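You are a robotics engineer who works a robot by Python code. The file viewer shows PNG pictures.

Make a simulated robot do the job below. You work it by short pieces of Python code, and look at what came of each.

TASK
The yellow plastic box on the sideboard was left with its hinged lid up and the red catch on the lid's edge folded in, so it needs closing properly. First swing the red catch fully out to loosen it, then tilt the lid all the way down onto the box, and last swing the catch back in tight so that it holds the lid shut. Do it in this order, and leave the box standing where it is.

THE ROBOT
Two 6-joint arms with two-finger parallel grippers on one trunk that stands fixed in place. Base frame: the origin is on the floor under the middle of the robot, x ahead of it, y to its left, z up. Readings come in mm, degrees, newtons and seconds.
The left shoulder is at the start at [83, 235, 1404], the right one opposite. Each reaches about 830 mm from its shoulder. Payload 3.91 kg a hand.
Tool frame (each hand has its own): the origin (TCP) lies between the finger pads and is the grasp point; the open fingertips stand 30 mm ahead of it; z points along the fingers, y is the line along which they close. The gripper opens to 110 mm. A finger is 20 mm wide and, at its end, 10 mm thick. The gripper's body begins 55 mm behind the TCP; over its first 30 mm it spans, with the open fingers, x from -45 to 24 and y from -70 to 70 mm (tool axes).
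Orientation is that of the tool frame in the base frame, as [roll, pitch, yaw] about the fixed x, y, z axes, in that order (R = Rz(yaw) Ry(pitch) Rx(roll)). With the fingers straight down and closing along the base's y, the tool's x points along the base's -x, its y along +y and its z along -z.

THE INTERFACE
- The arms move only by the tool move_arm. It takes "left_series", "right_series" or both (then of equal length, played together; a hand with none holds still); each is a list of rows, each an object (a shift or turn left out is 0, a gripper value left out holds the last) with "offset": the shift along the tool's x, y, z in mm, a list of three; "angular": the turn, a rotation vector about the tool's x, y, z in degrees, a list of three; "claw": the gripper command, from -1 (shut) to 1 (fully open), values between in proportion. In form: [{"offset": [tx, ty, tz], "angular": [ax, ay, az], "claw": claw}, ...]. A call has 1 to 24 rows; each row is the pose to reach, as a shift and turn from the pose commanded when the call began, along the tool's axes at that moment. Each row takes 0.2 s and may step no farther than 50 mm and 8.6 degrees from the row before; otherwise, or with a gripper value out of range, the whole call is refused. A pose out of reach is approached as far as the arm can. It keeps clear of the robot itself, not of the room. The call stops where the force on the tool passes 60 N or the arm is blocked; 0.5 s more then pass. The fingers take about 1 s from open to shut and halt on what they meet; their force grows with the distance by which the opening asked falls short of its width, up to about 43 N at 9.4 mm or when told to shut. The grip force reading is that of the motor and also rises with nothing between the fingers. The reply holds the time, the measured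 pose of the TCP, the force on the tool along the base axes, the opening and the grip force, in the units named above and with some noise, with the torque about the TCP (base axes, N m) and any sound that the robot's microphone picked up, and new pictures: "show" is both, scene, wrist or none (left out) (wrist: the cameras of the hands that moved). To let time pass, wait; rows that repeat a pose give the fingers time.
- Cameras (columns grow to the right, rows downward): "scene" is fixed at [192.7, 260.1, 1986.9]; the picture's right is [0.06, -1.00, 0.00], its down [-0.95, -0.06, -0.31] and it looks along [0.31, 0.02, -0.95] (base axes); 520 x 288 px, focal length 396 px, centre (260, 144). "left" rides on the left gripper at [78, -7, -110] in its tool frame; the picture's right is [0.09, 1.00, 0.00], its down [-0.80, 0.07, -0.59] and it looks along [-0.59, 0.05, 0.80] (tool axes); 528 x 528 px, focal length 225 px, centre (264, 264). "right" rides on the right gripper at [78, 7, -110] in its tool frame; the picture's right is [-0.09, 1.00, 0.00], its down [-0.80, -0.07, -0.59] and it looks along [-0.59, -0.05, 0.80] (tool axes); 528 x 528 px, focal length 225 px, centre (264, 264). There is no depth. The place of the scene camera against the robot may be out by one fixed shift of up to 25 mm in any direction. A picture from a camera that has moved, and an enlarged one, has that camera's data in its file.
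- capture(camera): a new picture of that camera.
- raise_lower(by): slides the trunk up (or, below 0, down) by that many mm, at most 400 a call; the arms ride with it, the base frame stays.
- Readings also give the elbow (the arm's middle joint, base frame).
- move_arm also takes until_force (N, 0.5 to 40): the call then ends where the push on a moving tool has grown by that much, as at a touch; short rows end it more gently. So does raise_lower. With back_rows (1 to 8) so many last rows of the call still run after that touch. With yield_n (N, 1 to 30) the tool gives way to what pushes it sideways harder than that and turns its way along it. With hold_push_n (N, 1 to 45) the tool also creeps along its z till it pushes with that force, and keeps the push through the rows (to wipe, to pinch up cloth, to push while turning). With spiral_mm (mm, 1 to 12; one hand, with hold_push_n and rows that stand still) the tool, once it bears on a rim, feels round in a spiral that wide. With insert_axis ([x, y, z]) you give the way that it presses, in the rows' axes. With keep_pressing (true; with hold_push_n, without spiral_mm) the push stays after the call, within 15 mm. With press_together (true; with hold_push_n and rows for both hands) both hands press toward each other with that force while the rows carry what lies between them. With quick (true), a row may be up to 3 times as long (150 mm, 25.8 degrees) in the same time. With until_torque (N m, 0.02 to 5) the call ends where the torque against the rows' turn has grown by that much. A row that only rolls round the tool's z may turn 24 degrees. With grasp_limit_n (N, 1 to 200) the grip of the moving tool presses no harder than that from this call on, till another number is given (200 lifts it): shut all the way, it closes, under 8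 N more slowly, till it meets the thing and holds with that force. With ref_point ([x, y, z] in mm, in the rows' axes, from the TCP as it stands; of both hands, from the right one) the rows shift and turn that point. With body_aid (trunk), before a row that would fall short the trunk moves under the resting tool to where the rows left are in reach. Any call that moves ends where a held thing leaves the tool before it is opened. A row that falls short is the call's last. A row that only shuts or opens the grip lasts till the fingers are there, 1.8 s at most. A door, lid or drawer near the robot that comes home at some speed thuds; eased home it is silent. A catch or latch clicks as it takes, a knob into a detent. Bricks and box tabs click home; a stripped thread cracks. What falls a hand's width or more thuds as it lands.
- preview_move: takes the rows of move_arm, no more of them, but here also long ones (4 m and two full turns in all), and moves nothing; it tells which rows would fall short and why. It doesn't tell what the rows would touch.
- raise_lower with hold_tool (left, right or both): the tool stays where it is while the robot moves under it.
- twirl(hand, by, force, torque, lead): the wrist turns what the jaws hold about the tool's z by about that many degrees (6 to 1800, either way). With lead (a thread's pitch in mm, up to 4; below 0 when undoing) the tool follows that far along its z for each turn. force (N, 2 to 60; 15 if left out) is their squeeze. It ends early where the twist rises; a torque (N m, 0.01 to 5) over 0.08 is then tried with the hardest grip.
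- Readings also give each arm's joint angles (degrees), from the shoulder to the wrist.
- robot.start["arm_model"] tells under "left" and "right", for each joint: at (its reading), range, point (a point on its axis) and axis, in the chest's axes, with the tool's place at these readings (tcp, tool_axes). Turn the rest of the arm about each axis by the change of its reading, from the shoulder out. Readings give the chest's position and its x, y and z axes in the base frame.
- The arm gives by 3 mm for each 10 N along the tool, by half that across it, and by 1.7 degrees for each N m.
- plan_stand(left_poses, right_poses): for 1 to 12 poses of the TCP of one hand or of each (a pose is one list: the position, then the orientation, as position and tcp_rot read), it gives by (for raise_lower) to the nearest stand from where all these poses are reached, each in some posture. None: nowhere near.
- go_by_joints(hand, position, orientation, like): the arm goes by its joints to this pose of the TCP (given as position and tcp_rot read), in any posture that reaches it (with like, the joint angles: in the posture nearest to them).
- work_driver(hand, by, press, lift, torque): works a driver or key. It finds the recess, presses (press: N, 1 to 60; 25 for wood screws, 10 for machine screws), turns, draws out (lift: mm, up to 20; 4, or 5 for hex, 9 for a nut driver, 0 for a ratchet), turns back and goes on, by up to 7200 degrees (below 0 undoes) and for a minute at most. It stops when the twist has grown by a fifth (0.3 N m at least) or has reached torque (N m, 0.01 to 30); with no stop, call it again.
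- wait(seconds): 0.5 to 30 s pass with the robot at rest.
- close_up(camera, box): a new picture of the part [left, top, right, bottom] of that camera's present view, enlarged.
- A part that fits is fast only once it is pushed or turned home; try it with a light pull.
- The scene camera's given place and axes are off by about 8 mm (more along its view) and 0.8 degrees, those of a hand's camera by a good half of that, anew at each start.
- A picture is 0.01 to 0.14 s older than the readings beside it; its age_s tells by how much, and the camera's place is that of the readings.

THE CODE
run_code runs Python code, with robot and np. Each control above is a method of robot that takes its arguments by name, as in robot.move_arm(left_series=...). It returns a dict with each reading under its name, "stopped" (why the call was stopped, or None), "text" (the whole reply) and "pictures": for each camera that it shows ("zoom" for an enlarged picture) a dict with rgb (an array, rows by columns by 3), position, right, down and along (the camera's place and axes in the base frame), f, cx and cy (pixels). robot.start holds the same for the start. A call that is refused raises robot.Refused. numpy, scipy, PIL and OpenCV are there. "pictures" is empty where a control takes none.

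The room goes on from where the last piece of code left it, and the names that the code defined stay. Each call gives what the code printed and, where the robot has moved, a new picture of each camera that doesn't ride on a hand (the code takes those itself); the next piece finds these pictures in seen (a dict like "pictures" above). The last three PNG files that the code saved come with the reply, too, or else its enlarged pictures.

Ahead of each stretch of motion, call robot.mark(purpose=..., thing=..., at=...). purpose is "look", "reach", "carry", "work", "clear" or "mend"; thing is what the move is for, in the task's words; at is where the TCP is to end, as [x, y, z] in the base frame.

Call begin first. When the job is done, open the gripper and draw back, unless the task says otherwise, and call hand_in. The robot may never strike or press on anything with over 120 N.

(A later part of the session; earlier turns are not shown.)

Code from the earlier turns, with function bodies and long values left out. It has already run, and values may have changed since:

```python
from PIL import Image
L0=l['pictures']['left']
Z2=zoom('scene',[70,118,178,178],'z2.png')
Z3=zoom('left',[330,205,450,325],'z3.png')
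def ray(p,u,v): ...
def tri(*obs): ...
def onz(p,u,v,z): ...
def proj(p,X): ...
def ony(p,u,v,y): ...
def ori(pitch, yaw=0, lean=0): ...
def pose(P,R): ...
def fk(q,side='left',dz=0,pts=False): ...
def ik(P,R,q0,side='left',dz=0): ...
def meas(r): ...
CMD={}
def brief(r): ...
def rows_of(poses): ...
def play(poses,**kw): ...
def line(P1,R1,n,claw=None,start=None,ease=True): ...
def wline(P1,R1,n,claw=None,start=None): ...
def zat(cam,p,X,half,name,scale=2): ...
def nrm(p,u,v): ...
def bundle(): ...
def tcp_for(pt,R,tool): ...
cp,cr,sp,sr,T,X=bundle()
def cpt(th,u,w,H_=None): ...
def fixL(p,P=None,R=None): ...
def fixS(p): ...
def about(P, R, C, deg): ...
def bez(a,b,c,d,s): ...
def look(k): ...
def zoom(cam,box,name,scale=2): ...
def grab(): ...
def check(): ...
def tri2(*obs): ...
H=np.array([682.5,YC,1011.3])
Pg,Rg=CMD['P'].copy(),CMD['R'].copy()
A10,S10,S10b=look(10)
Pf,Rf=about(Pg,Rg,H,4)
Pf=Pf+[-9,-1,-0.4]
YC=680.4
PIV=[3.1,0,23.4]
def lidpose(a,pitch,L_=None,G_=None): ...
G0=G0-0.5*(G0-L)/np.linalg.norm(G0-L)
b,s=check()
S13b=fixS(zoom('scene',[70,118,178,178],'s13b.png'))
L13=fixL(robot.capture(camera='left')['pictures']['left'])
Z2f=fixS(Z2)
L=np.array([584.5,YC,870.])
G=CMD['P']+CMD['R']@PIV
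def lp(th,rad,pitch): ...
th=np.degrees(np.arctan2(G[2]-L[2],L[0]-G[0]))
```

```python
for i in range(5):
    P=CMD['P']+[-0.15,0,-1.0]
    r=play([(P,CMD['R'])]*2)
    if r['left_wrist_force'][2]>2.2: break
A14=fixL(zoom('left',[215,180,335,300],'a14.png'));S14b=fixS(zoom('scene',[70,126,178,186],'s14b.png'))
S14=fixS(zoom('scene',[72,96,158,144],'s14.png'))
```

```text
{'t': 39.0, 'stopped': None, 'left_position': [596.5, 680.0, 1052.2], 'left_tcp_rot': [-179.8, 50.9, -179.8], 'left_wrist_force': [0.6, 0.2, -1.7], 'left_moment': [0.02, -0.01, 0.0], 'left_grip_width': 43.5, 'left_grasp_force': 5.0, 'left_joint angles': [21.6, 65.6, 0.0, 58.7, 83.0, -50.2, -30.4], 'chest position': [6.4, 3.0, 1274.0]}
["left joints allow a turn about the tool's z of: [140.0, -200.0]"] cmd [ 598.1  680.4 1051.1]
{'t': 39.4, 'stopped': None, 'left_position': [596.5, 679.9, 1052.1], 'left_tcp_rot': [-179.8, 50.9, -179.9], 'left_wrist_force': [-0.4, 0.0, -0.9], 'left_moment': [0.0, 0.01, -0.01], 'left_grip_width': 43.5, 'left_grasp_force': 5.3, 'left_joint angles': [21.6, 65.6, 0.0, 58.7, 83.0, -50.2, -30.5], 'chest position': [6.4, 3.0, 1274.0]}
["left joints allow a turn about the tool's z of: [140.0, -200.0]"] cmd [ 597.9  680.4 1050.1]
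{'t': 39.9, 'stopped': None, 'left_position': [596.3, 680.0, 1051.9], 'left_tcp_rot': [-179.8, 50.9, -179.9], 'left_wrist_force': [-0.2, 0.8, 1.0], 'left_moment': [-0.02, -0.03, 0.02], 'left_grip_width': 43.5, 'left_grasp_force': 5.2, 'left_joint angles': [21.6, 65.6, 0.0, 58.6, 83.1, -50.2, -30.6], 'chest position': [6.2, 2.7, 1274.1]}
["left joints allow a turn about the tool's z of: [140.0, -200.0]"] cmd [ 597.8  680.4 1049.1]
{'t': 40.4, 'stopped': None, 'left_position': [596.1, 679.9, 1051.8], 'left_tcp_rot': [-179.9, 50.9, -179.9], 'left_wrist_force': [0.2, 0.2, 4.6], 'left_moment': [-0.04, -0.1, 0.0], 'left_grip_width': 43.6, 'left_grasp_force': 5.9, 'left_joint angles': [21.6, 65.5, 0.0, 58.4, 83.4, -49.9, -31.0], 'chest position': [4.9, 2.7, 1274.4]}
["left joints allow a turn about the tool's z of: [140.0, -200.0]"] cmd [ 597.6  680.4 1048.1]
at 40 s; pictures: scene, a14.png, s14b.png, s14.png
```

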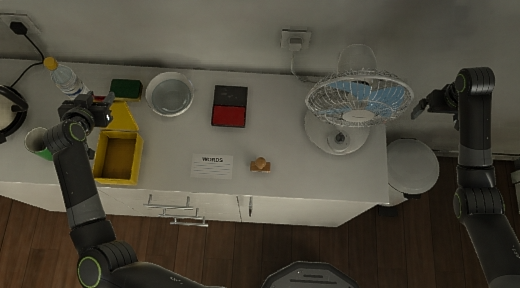

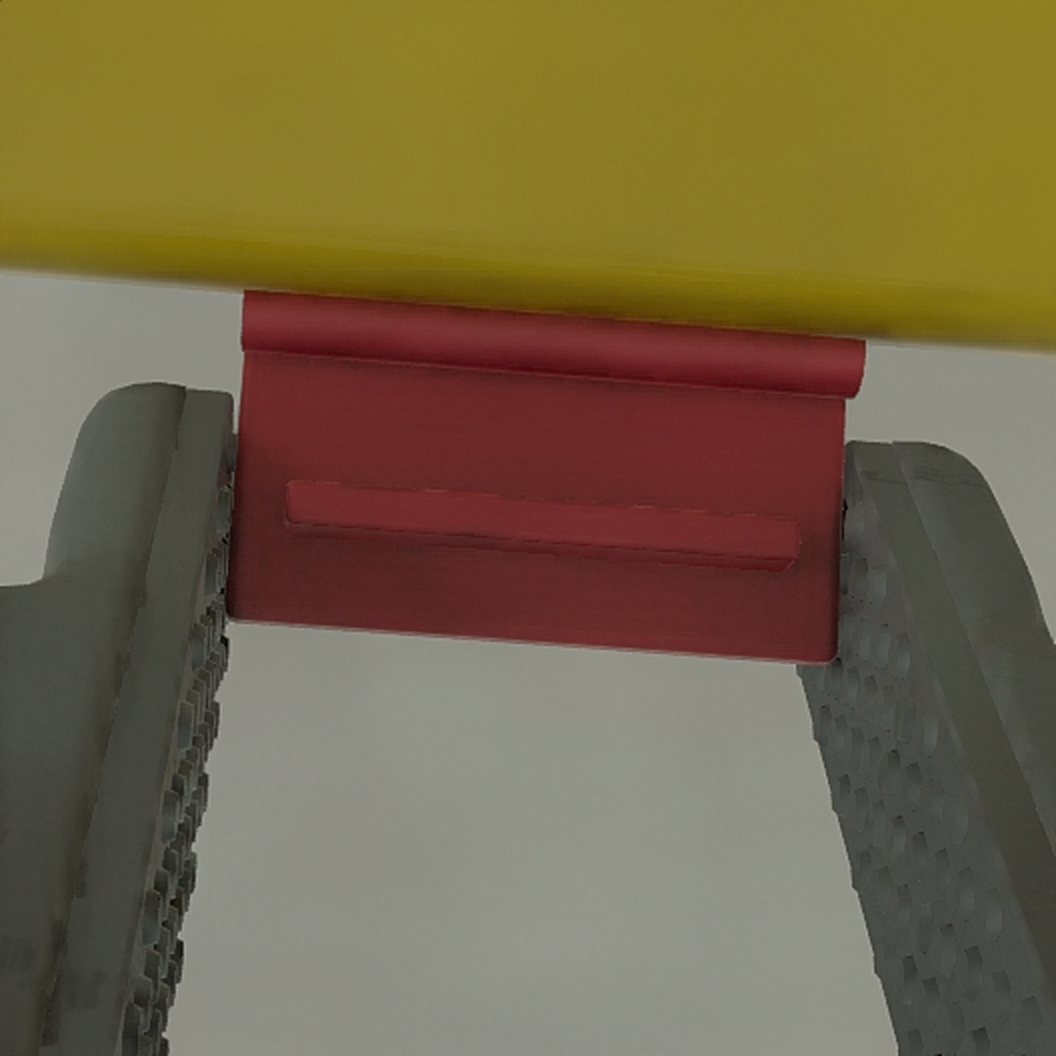

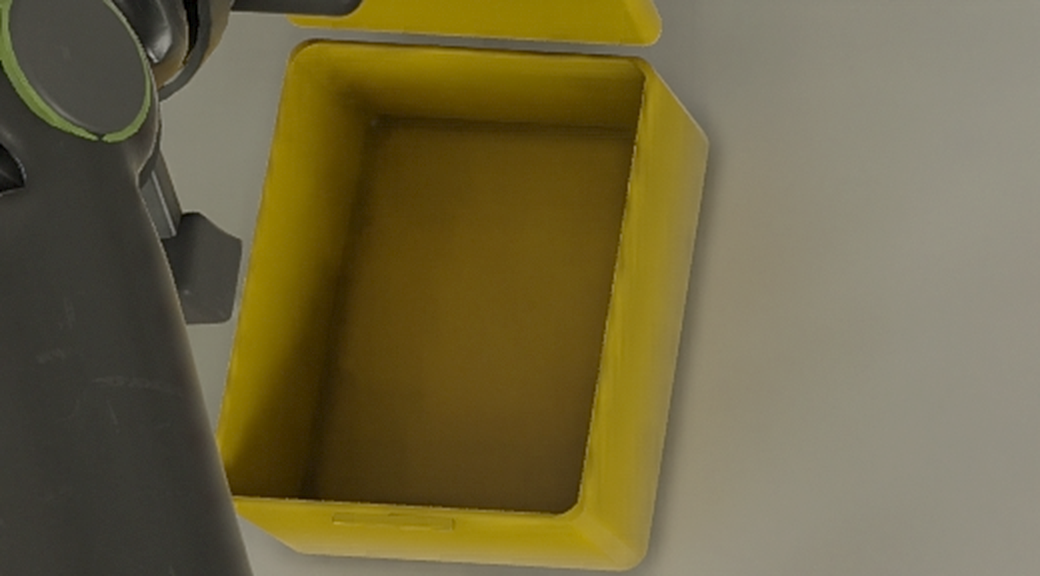

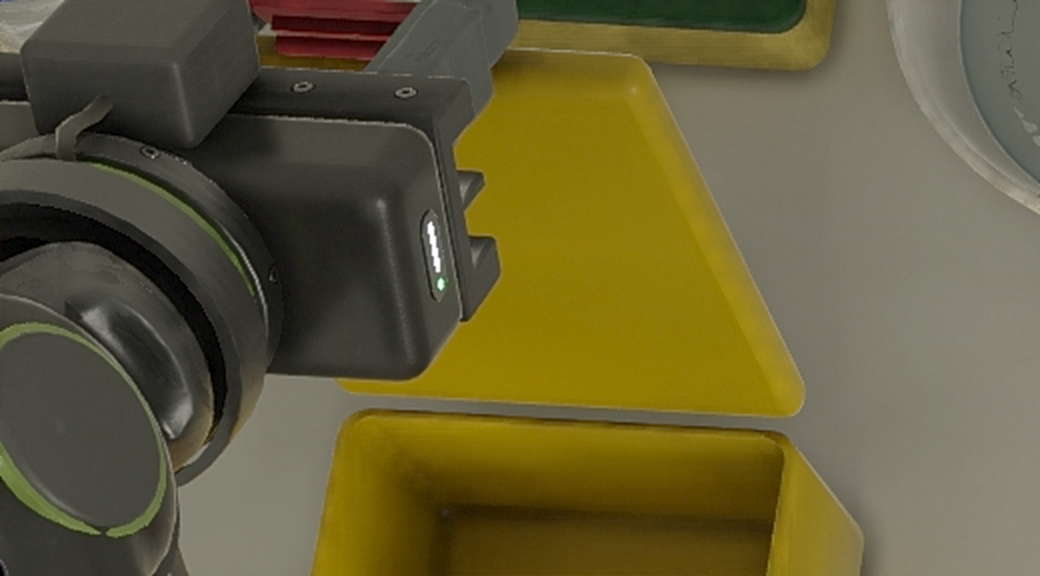

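```python
L=np.array([586,YC,870.5]);G=CMD['P']+CMD['R']@PIV
rad=np.linalg.norm(G-L);th=np.degrees(np.arctan2(G[2]-L[2],L[0]-G[0]));print(rad,th)
rad+=0.8
def grab():
    s=robot.close_up(camera='scene',box=[70,126,178,186])['pictures']['zoom']['rgb'].astype(np.float32)
    a=robot.close_up(camera='left',box=[215,180,335,300])['pictures']['zoom']['rgb'].astype(np.float32)
    yel=((s[...,0]-s[...,2])/(s[...,0]+s[...,2]+5)>0.4).astype(np.float32)
    red=((a[...,0]-a[...,1])/(a[...,0]+a[...,1]+5)>0.25)[:,200:340]
    rows=np.where(red.mean(1)>0.5)[0]
    return yel,((rows.min(),rows.max()) if len(rows) else (0,0))
Y0,RR0=grab()
r=play([lp(a,rad,51) for a in (th-2,th-5,th-8,th-10)])
b,s=check();print(b,s)
if abs(b[1])<=4 and r['left_wrist_force'][2]>1:
    r=play([lp(a,rad,51) for a in (87,82,76,70,65,62)]);print(check())
def look2(k):
    return fixL(zoom('left',[215,180,335,300],f'a{k}.png')),fixS(zoom('scene',[70,126,178,186],f's{k}b.png'))
A15,S15b=look2(15)
```

```text
162.9020518291052 99.85018974492867
{'t': 41.7, 'stopped': None, 'left_position': [567.7, 677.4, 1053.2], 'left_tcp_rot': [-179.9, 50.7, -179.9], 'left_wrist_force': [0.3, 0.3, -1.5], 'left_moment': [0.02, 0.01, -0.02], 'left_grip_width': 43.6, 'left_grasp_force': 5.3, 'left_joint angles': [13.2, 69.9, 0.0, 65.8, 87.7, -46.5, -27.2], 'chest position': [6.0, 3.0, 1275.4]}
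["left joints allow a turn about the tool's z of: [140.0, -200.0]"] cmd [ 569.3  680.4 1051.3]
(-3, 43) (1, 0)
at 42 s; pictures: scene, a15.png, s15b.png
```

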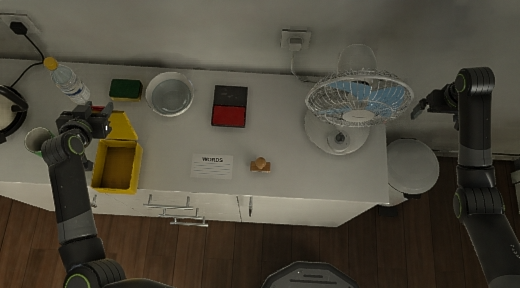

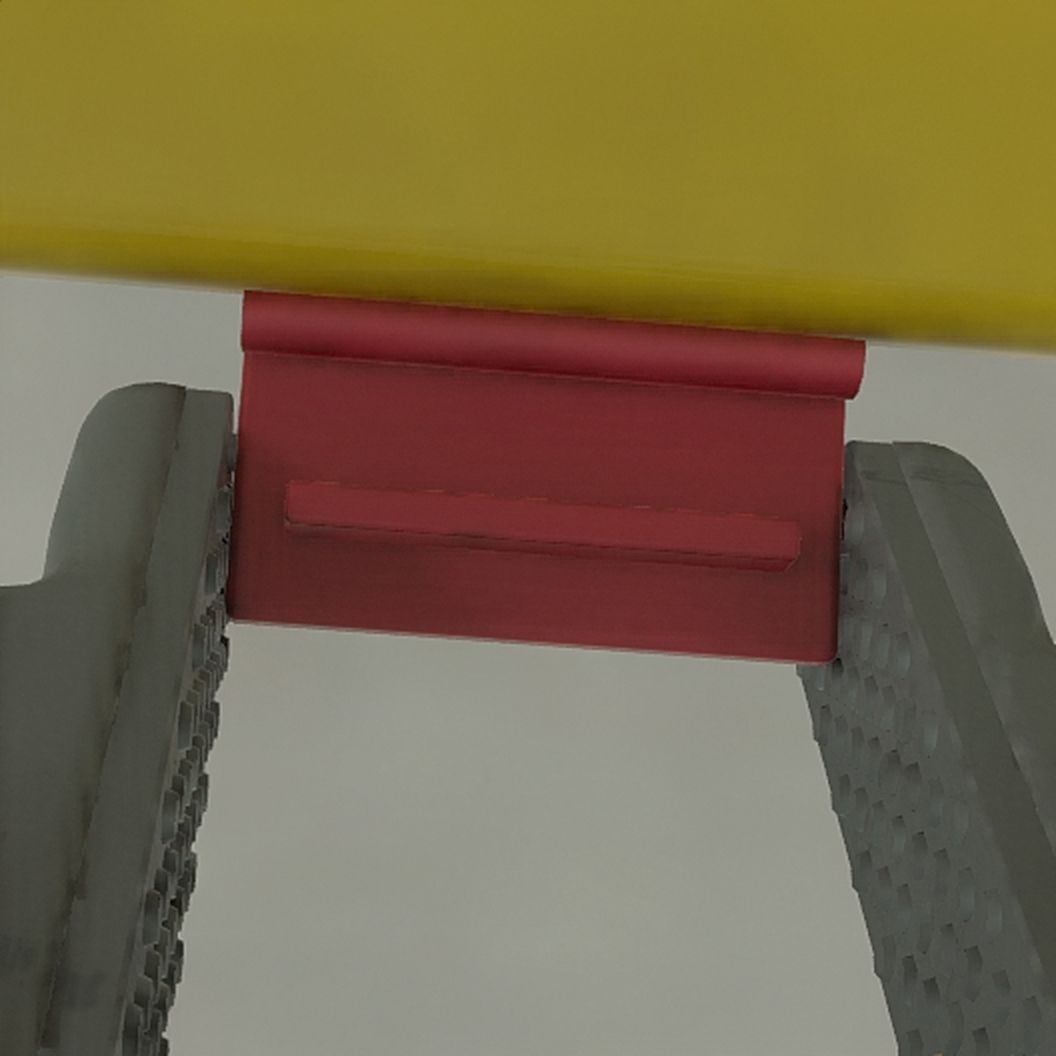

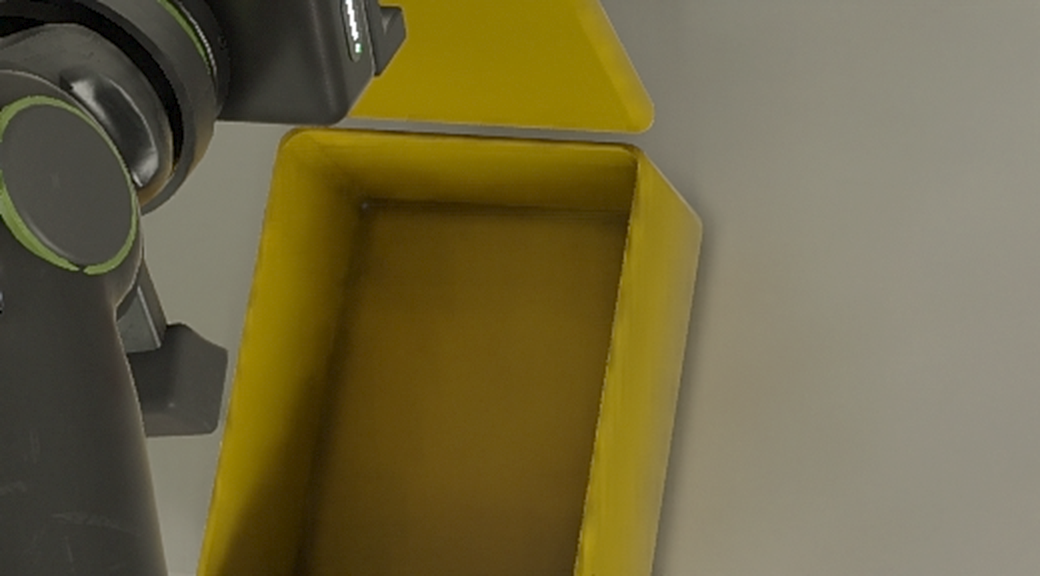

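```python
print(onz(S15b,702,218,810)-onz(Z2f,720,140,810),onz(S15b,638,149,871)-onz(Z2f,658,61,871))
P=CMD['P'].copy();R=CMD['R']
robot.mark(purpose='mend',thing='yellow box',at=[float(P[0]+50),YC,1047.5])
r=play([(P+[d,0,z],R) for d,z in ((4,0),(12,0),(22,0),(32,0),(41,0),(48,0),(51,-0.5),(51,-2),(50,-3.8),(50,-3.8))])
A16,S16b=look2(16)
S16=fixS(zoom('scene',[70,118,178,178],'s16.png'))
```

```text
[-53.3  -1.9   0. ] [-54.5  -2.    0. ]
{'t': 43.8, 'stopped': None, 'left_position': [618.7, 678.8, 1052.4], 'left_tcp_rot': [-179.8, 51.6, 180.0], 'left_wrist_force': [0.5, -0.4, 5.7], 'left_moment': [-0.04, -0.13, 0.02], 'left_grip_width': 43.6, 'left_grasp_force': 5.4, 'left_joint angles': [27.5, 62.5, 0.0, 52.5, 80.6, -51.2, -34.2], 'chest position': [5.4, -0.0, 1274.2]}
["left joints allow a turn about the tool's z of: [130.0, -200.0]"] cmd [ 619.3  680.4 1047.5]
at 44 s; pictures: scene, a16.png, s16b.png, s16.png
```

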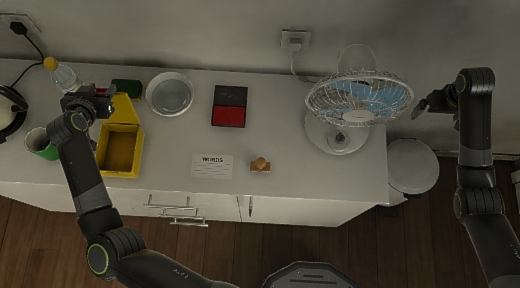

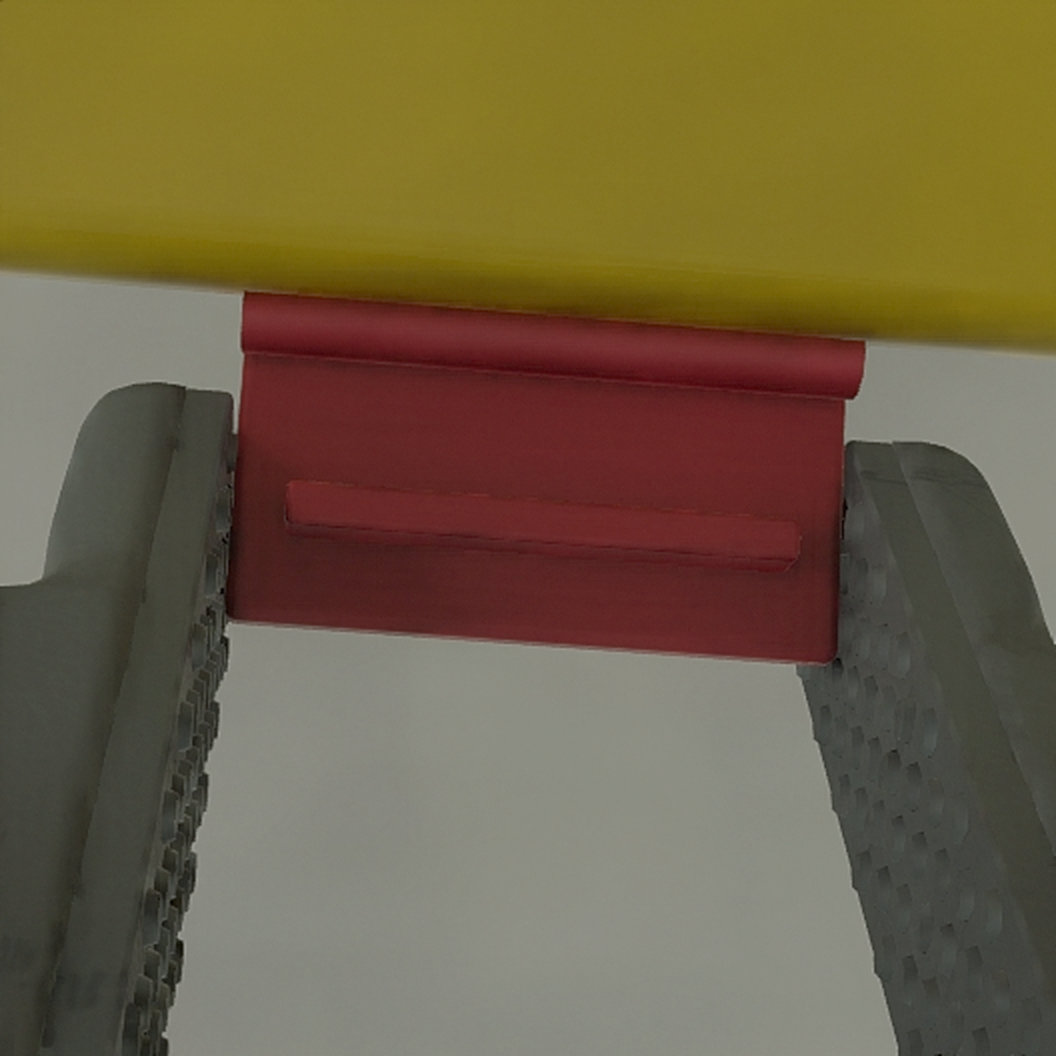

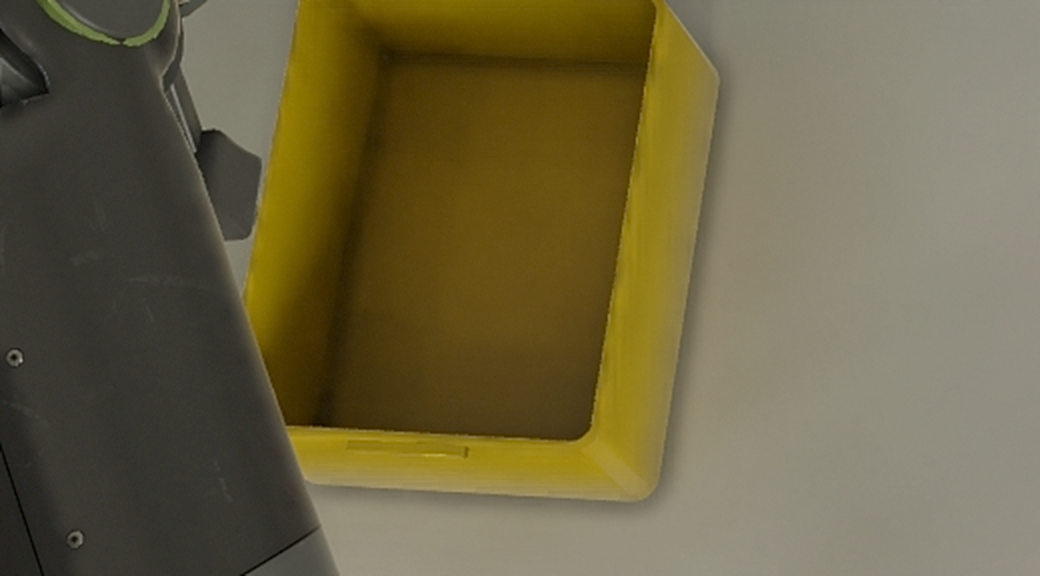

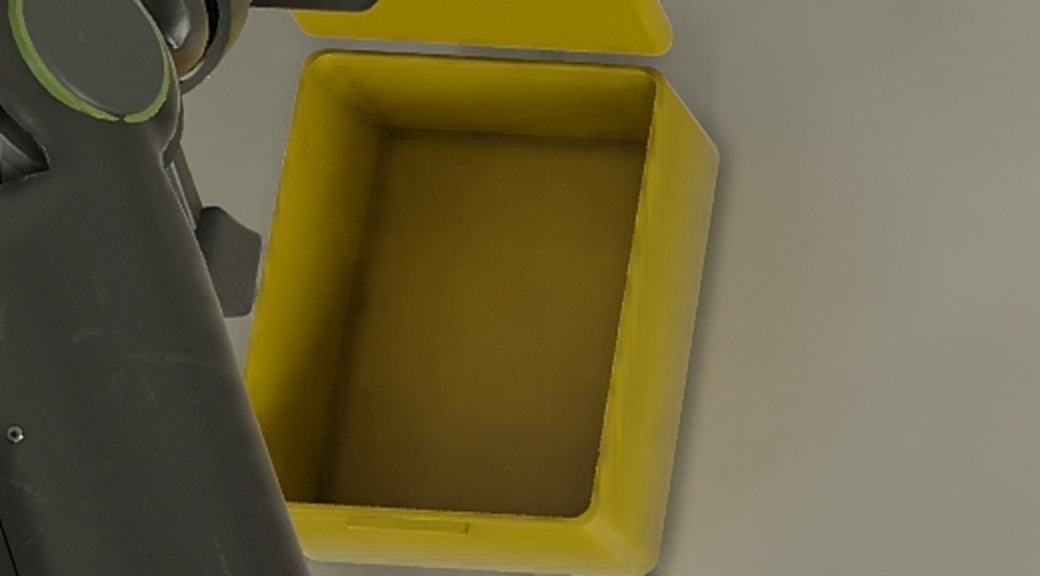

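```python
L=np.array([603,YC,870.5]);G=CMD['P']+CMD['R']@PIV;print(G)
def grab():
    s=robot.close_up(camera='scene',box=[70,118,178,178])['pictures']['zoom']['rgb'].astype(np.float32)
    a=robot.close_up(camera='left',box=[215,180,335,300])['pictures']['zoom']['rgb'].astype(np.float32)
    yel=((s[...,0]-s[...,2])/(s[...,0]+s[...,2]+5)>0.4).astype(np.float32)
    red=((a[...,0]-a[...,1])/(a[...,0]+a[...,1]+5)>0.25)[:,200:340]
    rows=np.where(red.mean(1)>0.5)[0]
    return yel,((rows.min(),rows.max()) if len(rows) else (0,0))
Y0,RR0=grab()
def hp(d): R=ori(51+d*0.345);return tcp_for(G+[-d,0,-0.3],R,PIV),R
robot.mark(purpose='work',thing='lid',at=[float(x) for x in lp(2.3,165,57)[0]])
r=play([hp(d) for d in (3,8,13)]);b,s=check();print(b,s)
if abs(b[1])<=4 and r['left_wrist_force'][2]>2:
    r=play([hp(d) for d in (18,26,32)]);print(check())
def look2(k):
    return fixL(zoom('left',[215,180,335,300],f'a{k}.png')),fixS(zoom('scene',[70,120,178,180],f's{k}b.png'))
A17,S17=look2(17)
```

```text
[ 635.57197165  680.4        1030.40149225]
{'t': 44.7, 'stopped': None, 'left_position': [604.0, 679.7, 1049.3], 'left_tcp_rot': [179.9, 55.8, 179.7], 'left_wrist_force': [0.0, -0.2, 5.4], 'left_moment': [-0.06, -0.06, -0.02], 'left_grip_width': 43.7, 'left_grasp_force': 6.1, 'left_joint angles': [20.9, 64.4, 0.0, 57.4, 87.5, -44.8, -35.5], 'chest position': [4.5, 1.6, 1274.5]}
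["left joints allow a turn about the tool's z of: [130.0, -200.0]"] cmd [ 605.   680.4 1045.9]
(-1, 0) (25, 25)
{'t': 45.8, 'stopped': None, 'left_position': [582.7, 678.7, 1048.3], 'left_tcp_rot': [179.9, 62.3, -180.0], 'left_wrist_force': [-0.4, 0.6, 5.3], 'left_moment': [-0.02, -0.1, 0.02], 'left_grip_width': 43.6, 'left_grasp_force': 5.2, 'left_joint angles': [12.1, 66.7, 0.0, 62.9, 99.3, -34.7, -40.4], 'chest position': [4.4, 1.1, 1274.6]}
["left joints allow a turn about the tool's z of: [130.0, -210.0]"] cmd [ 584.4  680.4 1043.8]
((-1, 0), (27, 26))
at 46 s; pictures: scene, a17.png, s17b.png
```

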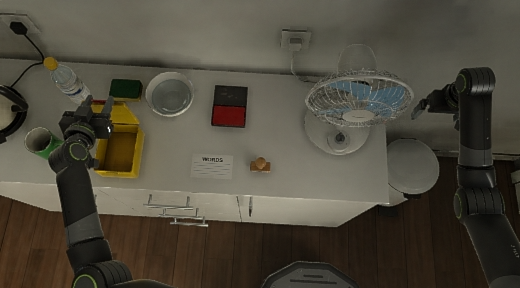

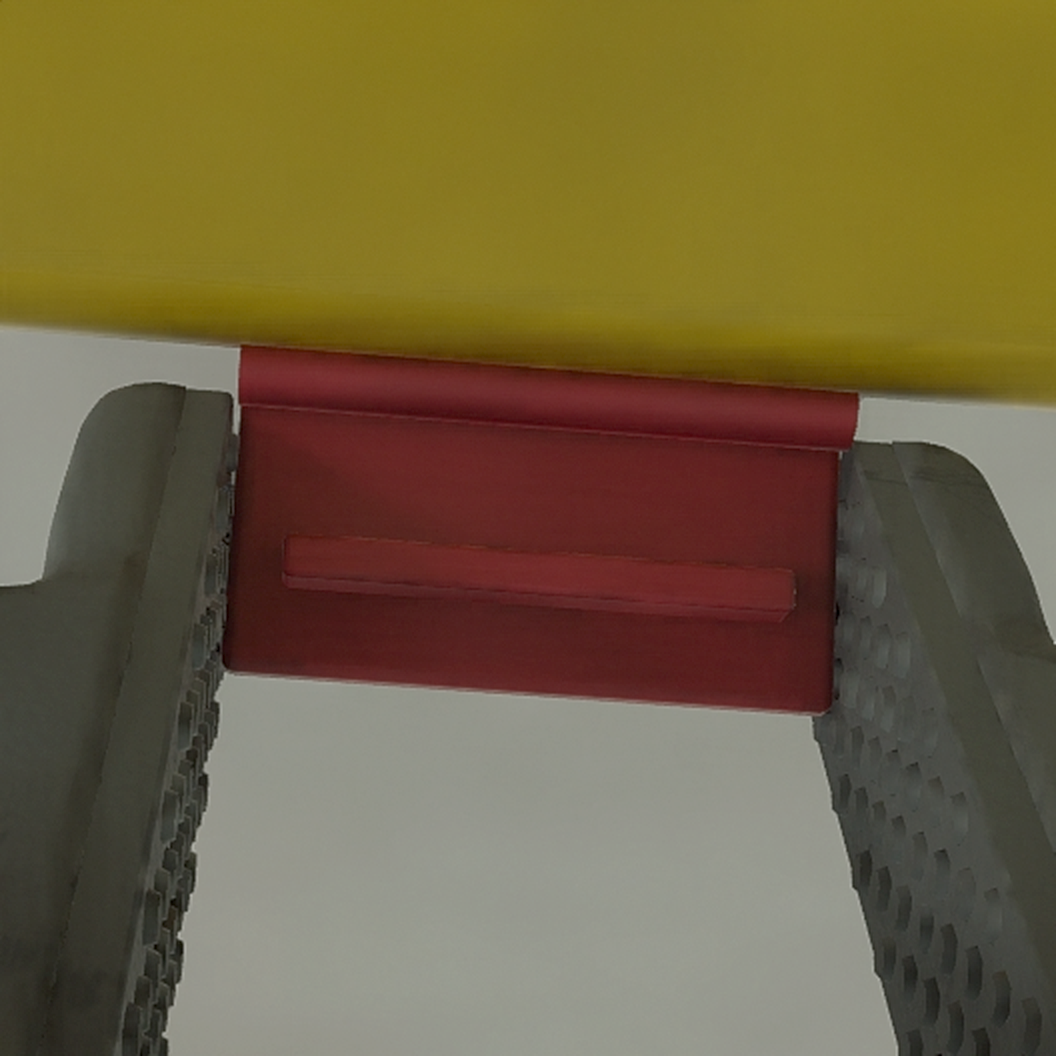

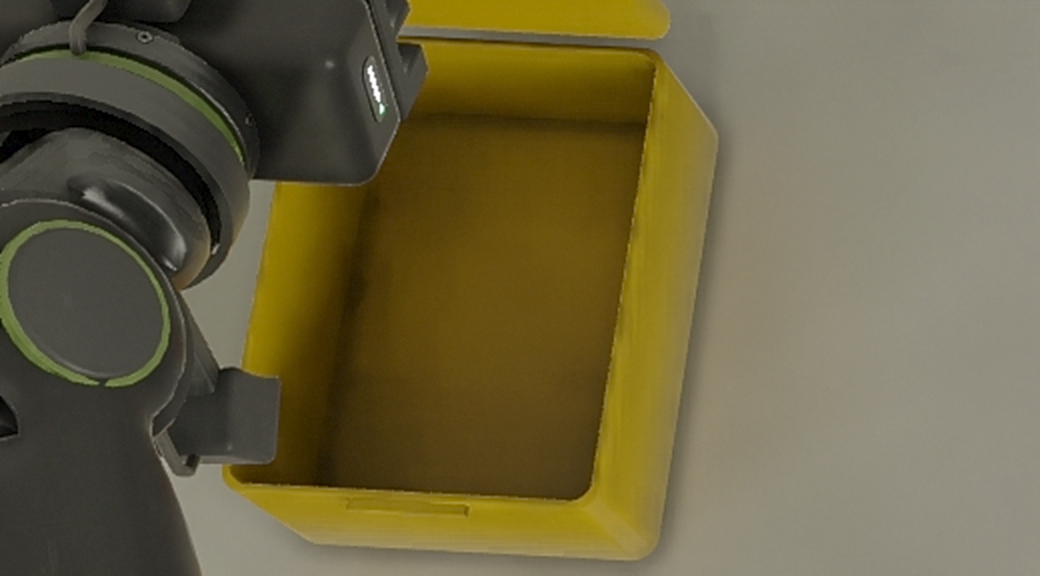

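```python
def intool(A,l,rr,W=44.3):
    q=dict(A);q.update(position=cp,right=cr[:,0],down=cr[:,1],along=cr[:,2])
    o,d1=ray(q,*l);o,d2=ray(q,*rr)
    n1=np.hypot(d1[0],d1[2]);n2=np.hypot(d2[0],d2[2]);s=W/(d2[1]/n2-d1[1]/n1)
    return (o+s*(d1/n1+d2/n2)/2).round(1)
for n,A,b,t in [('10',A10,((240,323),(872,372)),((231,624),(830,665))),('16',A16,((243,322),(862,370)),((228,620),(837,662))),('17',A17,((240,376),(856,422)),((223,671),(833,713)))]:
    h=intool(A,*b);tp=intool(A,*t);print(n,h,tp,np.linalg.norm(tp-h))
h=intool(A17,(240,376),(856,422));Pm,Rm=meas(r)
print('H cmd',CMD['P']+CMD['R']@h,'H meas',Pm+Rm@h)
q=r['left_joint angles']
for a,pt in ((80,62),(60,62),(40,62),(20,62),(2,62),(2,55),(2,68)):
    P,R=lp(a,162,pt);q,e=ik(P,R,q,dz=-130);print(a,pt,P.round(),q,e)
```

```text
10 [16.2  0.3 27.9] [-4.8  0.7 22. ] 21.81673669456548
16 [15.   0.4 30.6] [-3.2  0.6 20.2] 20.962824237206206
17 [11.6  0.4 29. ] [-6.1  0.5 17.8] 20.94612135933524
H cmd [ 604.53304458  680.8        1019.96806544] H meas [ 602.98359019  679.15061391 1024.54935967]
80 62 [ 556.  680. 1044.] [  6.  69.   0.  67. 104. -32. -41.] 0.0
60 62 [ 503.  680. 1025.] [ -8.  74.   0.  73. 122. -23. -51.] 0.0
40 62 [460. 680. 988.] [-17.  74.   0.  75. 141. -20. -70.] 0.0
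20 62 [432. 680. 940.] [-19.  68.   0.  72. 148. -21. -83.] 0.0
2 62 [422. 680. 890.] [-15.  61.   0.  65. 147. -25. -90.] 0.0
2 55 [424. 680. 892.] [-14.  63.   0.  67. 127. -26. -69.] 0.0
2 68 [421. 680. 888.] [ -14.   59.    0.   62.  161.  -28. -105.] 0.0
at 46 s; pictures: none, as the robot has not moved
```

```python
PIV=[0.6,0,24.4];G=CMD['P']+CMD['R']@PIV
rad=np.linalg.norm(G-L);th=np.degrees(np.arctan2(G[2]-L[2],L[0]-G[0]));print(rad,th)
path=[lp(th-3,rad+.1,65),lp(th-7,rad+.3,69),lp(th-11,rad+.5,73),lp(th-15,rad+.7,77),lp(70,rad+.9,79),lp(66,rad+1.1,78.5),lp(62,rad+1.3,77)]
pv=robot.preview_move(left_series=rows_of(path))['text'];print(pv)
if 'every row' in pv:
    r=play(path);print(check())
    A18,S18=look2(18)
```

```text
161.3622166856338 90.93296120281238
left hand would fall short: row 6, 7 (row 6: joint 4 at its end (1 is at the shoulder); short by 9.0 mm and 0.0 degrees; another posture of the arm reaches the last pose; with body_aid the robot looks for a place from which the rows are in reach)
at 46 s; pictures: scene
```

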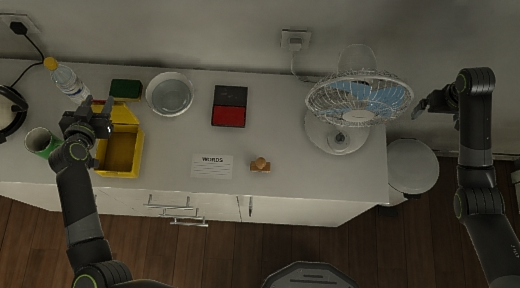

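```python
path=[lp(th-3,rad+.1,65),lp(th-7,rad+.2,69),lp(th-11,rad+.3,72),lp(th-15,rad+.5,72.5),lp(71,rad+.7,71),lp(67,rad+.9,69)]
pv=robot.preview_move(left_series=rows_of(path))['text'];print(pv)
if 'every row' in pv:
    r=play(path);print(check())
    A18,S18=look2(18)
```

```text
every row is in reach
{'t': 47.6, 'stopped': None, 'left_position': [516.9, 679.4, 1029.6], 'left_tcp_rot': [-179.9, 68.9, -179.7], 'left_wrist_force': [-1.0, -0.2, 2.2], 'left_moment': [0.02, -0.07, 0.02], 'left_grip_width': 43.7, 'left_grasp_force': 3.3, 'left_joint angles': [-7.6, 72.2, 0.0, 73.0, 136.5, -19.5, -66.7], 'chest position': [4.8, 2.3, 1274.2]}
["left joints allow a turn about the tool's z of: [100.0, -240.0]"] cmd [ 517.   680.4 1029.2]
((1, -7), (24, 15))
at 48 s; pictures: scene, a18.png, s18b.png
```

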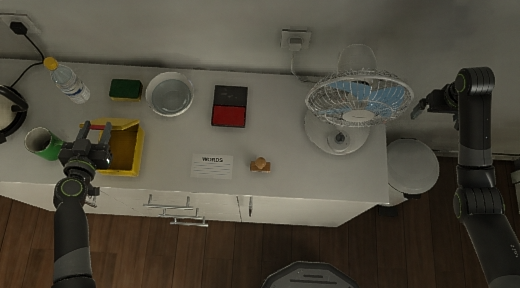

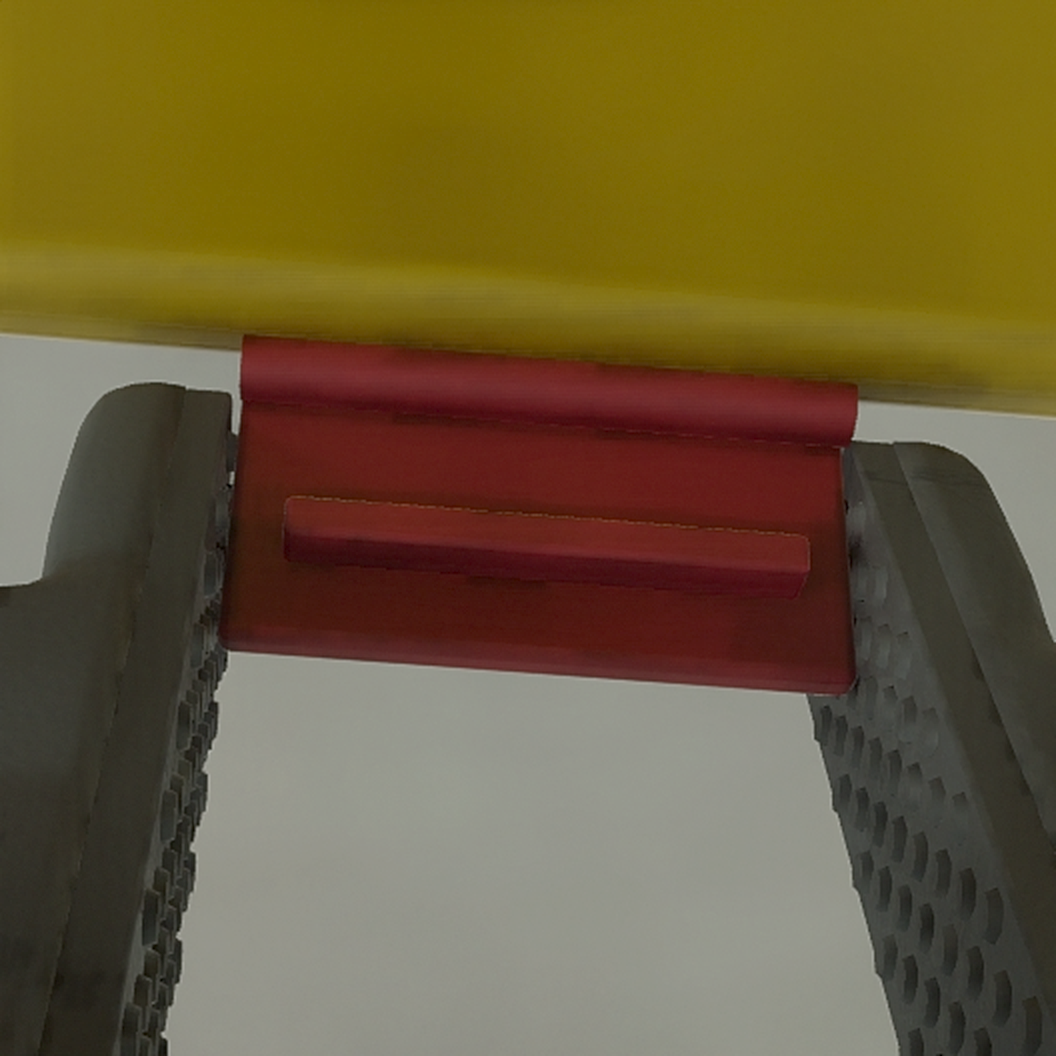

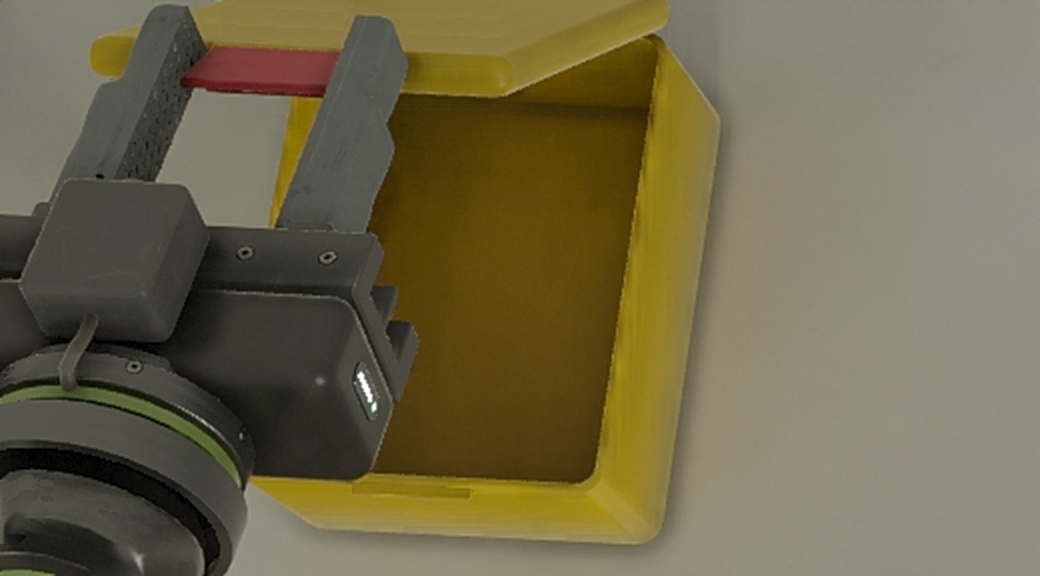

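```python
h=intool(A18,(242,369),(857,415));tp=intool(A18,(219,636),(855,680));print(h,tp)
d=CMD['R']@(tp-h);print('catch elevation',np.degrees(np.arctan2(d[2],-d[0]))-4.3)
L=np.array([607.5,YC,870.5]);G=CMD['P']+CMD['R']@PIV
rad=np.linalg.norm(G-L);th=np.degrees(np.arctan2(G[2]-L[2],L[0]-G[0]));print(rad,th)
angs=[63,58,52,45,38,31,24,18,13,10]
path=[lp(a,rad+0.8*(th-a)/(th-10),69-14*min(1,(th-a)/45)) for a in angs]
pv=robot.preview_move(left_series=rows_of(path))['text'];print(pv)
if 'every row' in pv:
    r=play(path)
    A19=fixL(zoom('left',[205,160,345,300],'a19.png'));S19=fixS(zoom('scene',[70,120,178,180],'s19.png'))
    L19=fixL(zoom('left',[145,70,405,330],'l19.png'))
```

```text
[11.9  0.5 29.5] [-0.8  0.4 14.4]
catch elevation 56.76583565943995
164.07280412995428 65.55332567186332
every row is in reach
{'t': 50.8, 'stopped': None, 'left_position': [423.3, 678.7, 915.3], 'left_tcp_rot': [-179.8, 55.1, -179.7], 'left_wrist_force': [-0.2, -0.1, -0.1], 'left_moment': [0.03, 0.01, 0.0], 'left_grip_width': 43.6, 'left_grasp_force': 3.2, 'left_joint angles': [-18.2, 67.5, 0.0, 71.8, 130.1, -23.0, -66.7], 'chest position': [4.7, 2.5, 1274.2]}
["left joints allow a turn about the tool's z of: [100.0, -240.0]"] cmd [425.5 680.4 913.6]
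at 51 s; pictures: scene, a19.png, s19.png, l19.png
```

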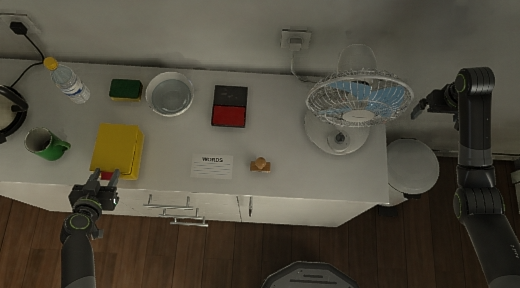

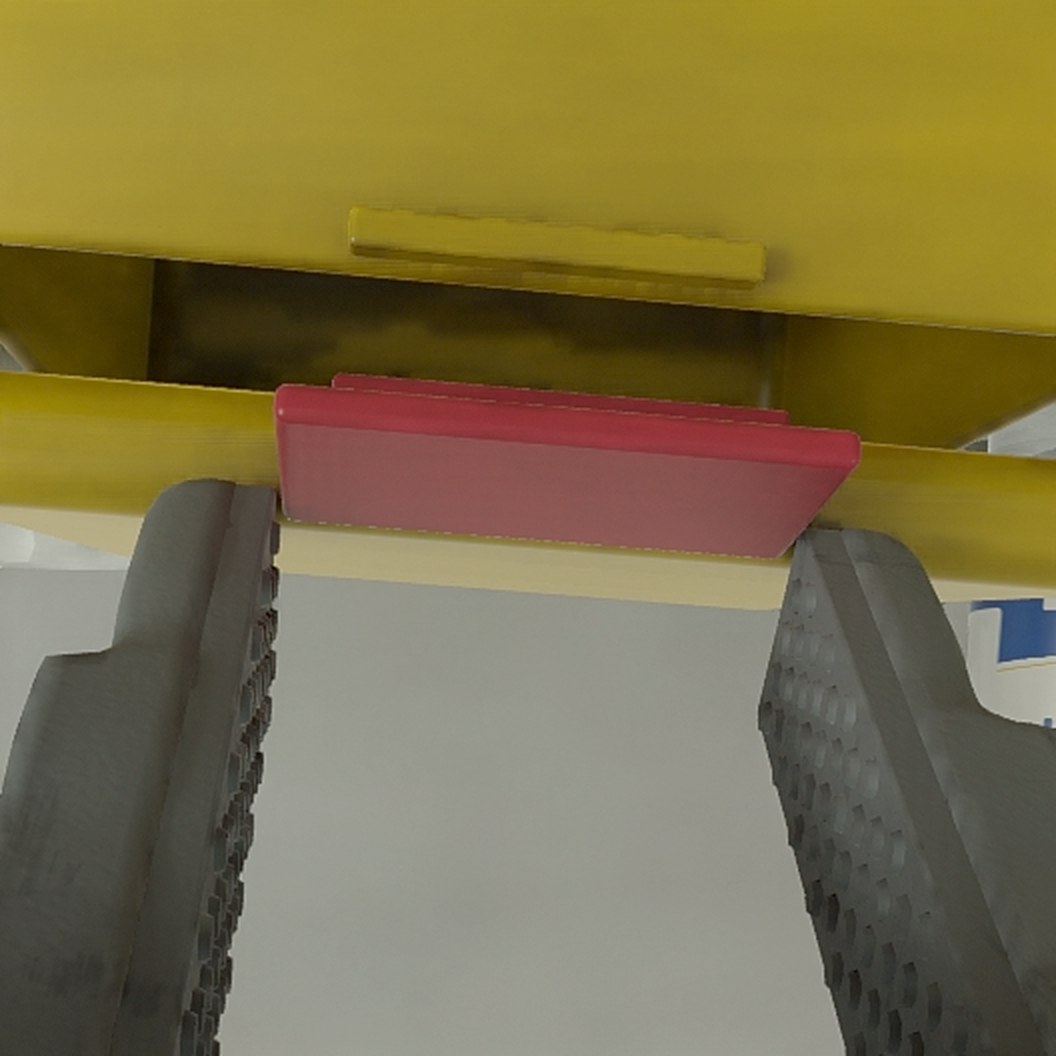

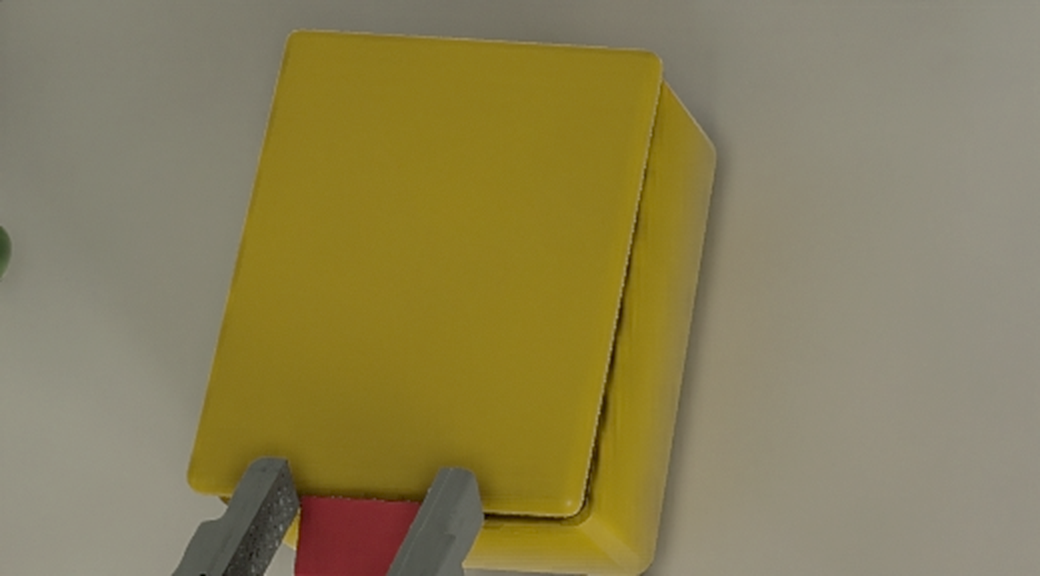

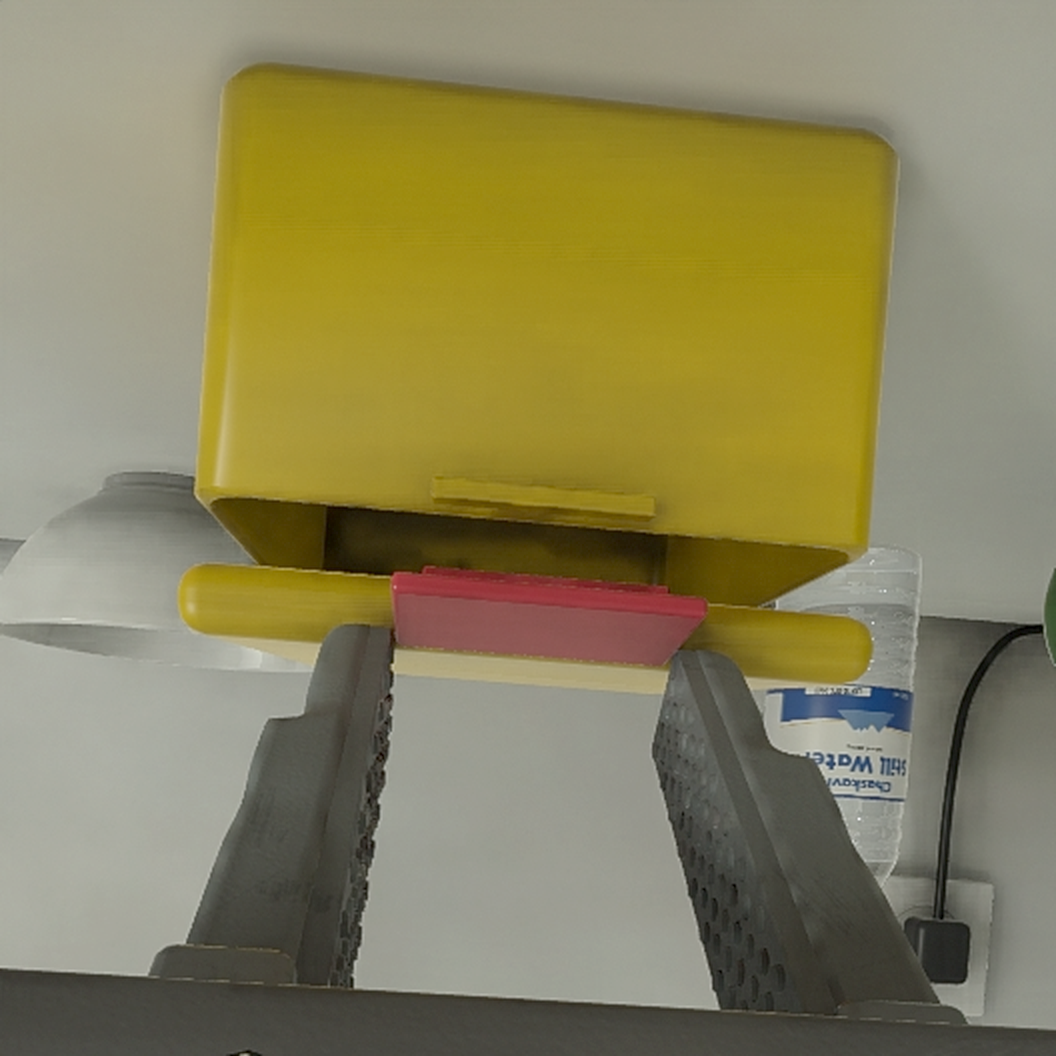

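```python
tp=intool(A19,(276,418),(861,461));bk=intool(A19,(283,517),(785,555));print(tp,bk)
Pm,Rm=meas(r);print('tip',Pm+Rm@tp,'back',Pm+Rm@bk)
d=Rm@(tp-bk);print(np.linalg.norm(d),np.degrees(np.arctan2(d[2],-d[0])))
S19c=fixS(zoom('scene',[66,150,152,198],'s19c.png'))
def onx(p,u,v,x):
    o,d=ray(p,u,v); return (o+d*(x-o[0])/d[0]).round(1)
print('box shift',onz(S19,717,152,810)-onz(Z2f,720,140,810))
A19m=fixL(A19,Pm,Rm)
print('rim',onx(A19m,560,292,449),'lug top',onx(A19m,560,268,447),'lug bottom',onx(A19m,560,226,446),'lid under',onx(A19m,200,386,450),'lid top',onx(A19m,100,512,450))
print('back edge',tri2((A19m,534,537),(S19,360,498)))
```

```text
[21.2  0.5 18.8] [ 5.2  0.4 33.5]
tip [426.58838078 679.15159674 887.15550476] back [447.79908911 679.11134272 891.86764139]
21.727862297059968 -12.525321981500491
box shift [-10.8  -0.6   0. ]
rim [449.  679.8 870.2] lug top [447.  679.5 868.7] lug bottom [446.  679.1 865.4] lid under [450.  648.8 880.7] lid top [450.  640.9 892.4]
back edge [447.3 892. ]
at 51 s; pictures: s19c.png
```

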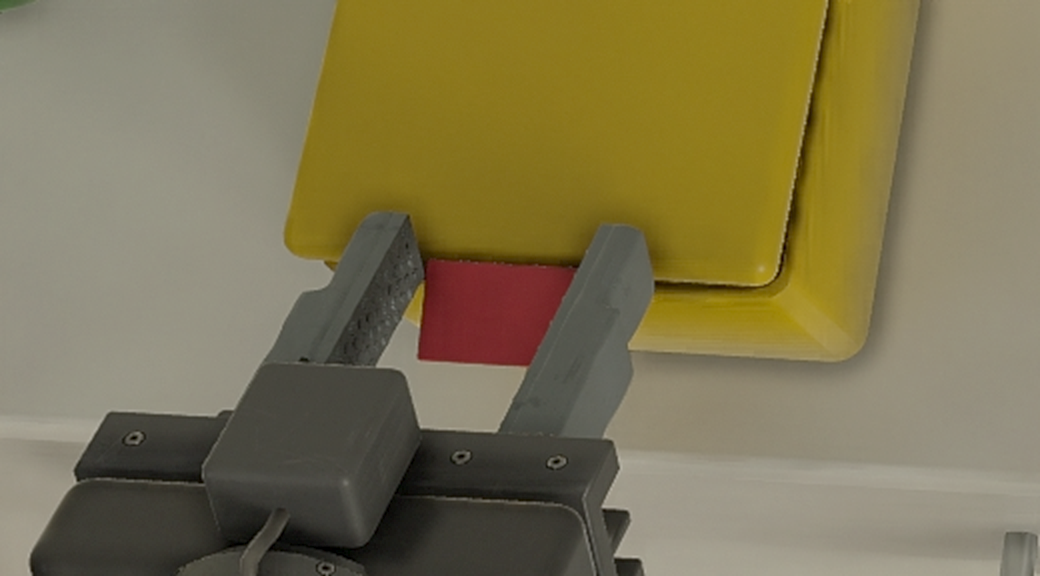

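```python
P=CMD['P'].copy();R=CMD['R']
r=play([(P+[-0.06*d,0,-d],R) for d in (4,8,11,13,15)],until_force=8)
A20=fixL(zoom('left',[205,160,345,300],'a20.png'),*meas(r));S20=fixS(zoom('scene',[66,150,152,198],'s20.png'))
L20=fixL(zoom('left',[145,70,405,330],'l20.png'),*meas(r))
```

```text
{'t': 52.2, 'stopped': None, 'left_position': [422.1, 679.3, 902.3], 'left_tcp_rot': [180.0, 55.3, -179.9], 'left_wrist_force': [-1.1, 0.2, 5.1], 'left_moment': [0.03, -0.1, 0.04], 'left_grip_width': 43.7, 'left_grasp_force': 3.7, 'left_joint angles': [-16.5, 65.2, 0.0, 69.5, 129.5, -24.0, -68.9], 'chest position': [1.9, 0.9, 1273.7]}
["left joints allow a turn about the tool's z of: [100.0, -240.0]", 'heard: thud'] cmd [424.6 680.4 898.6]
at 53 s; pictures: scene, a20.png, s20.png, l20.png
```

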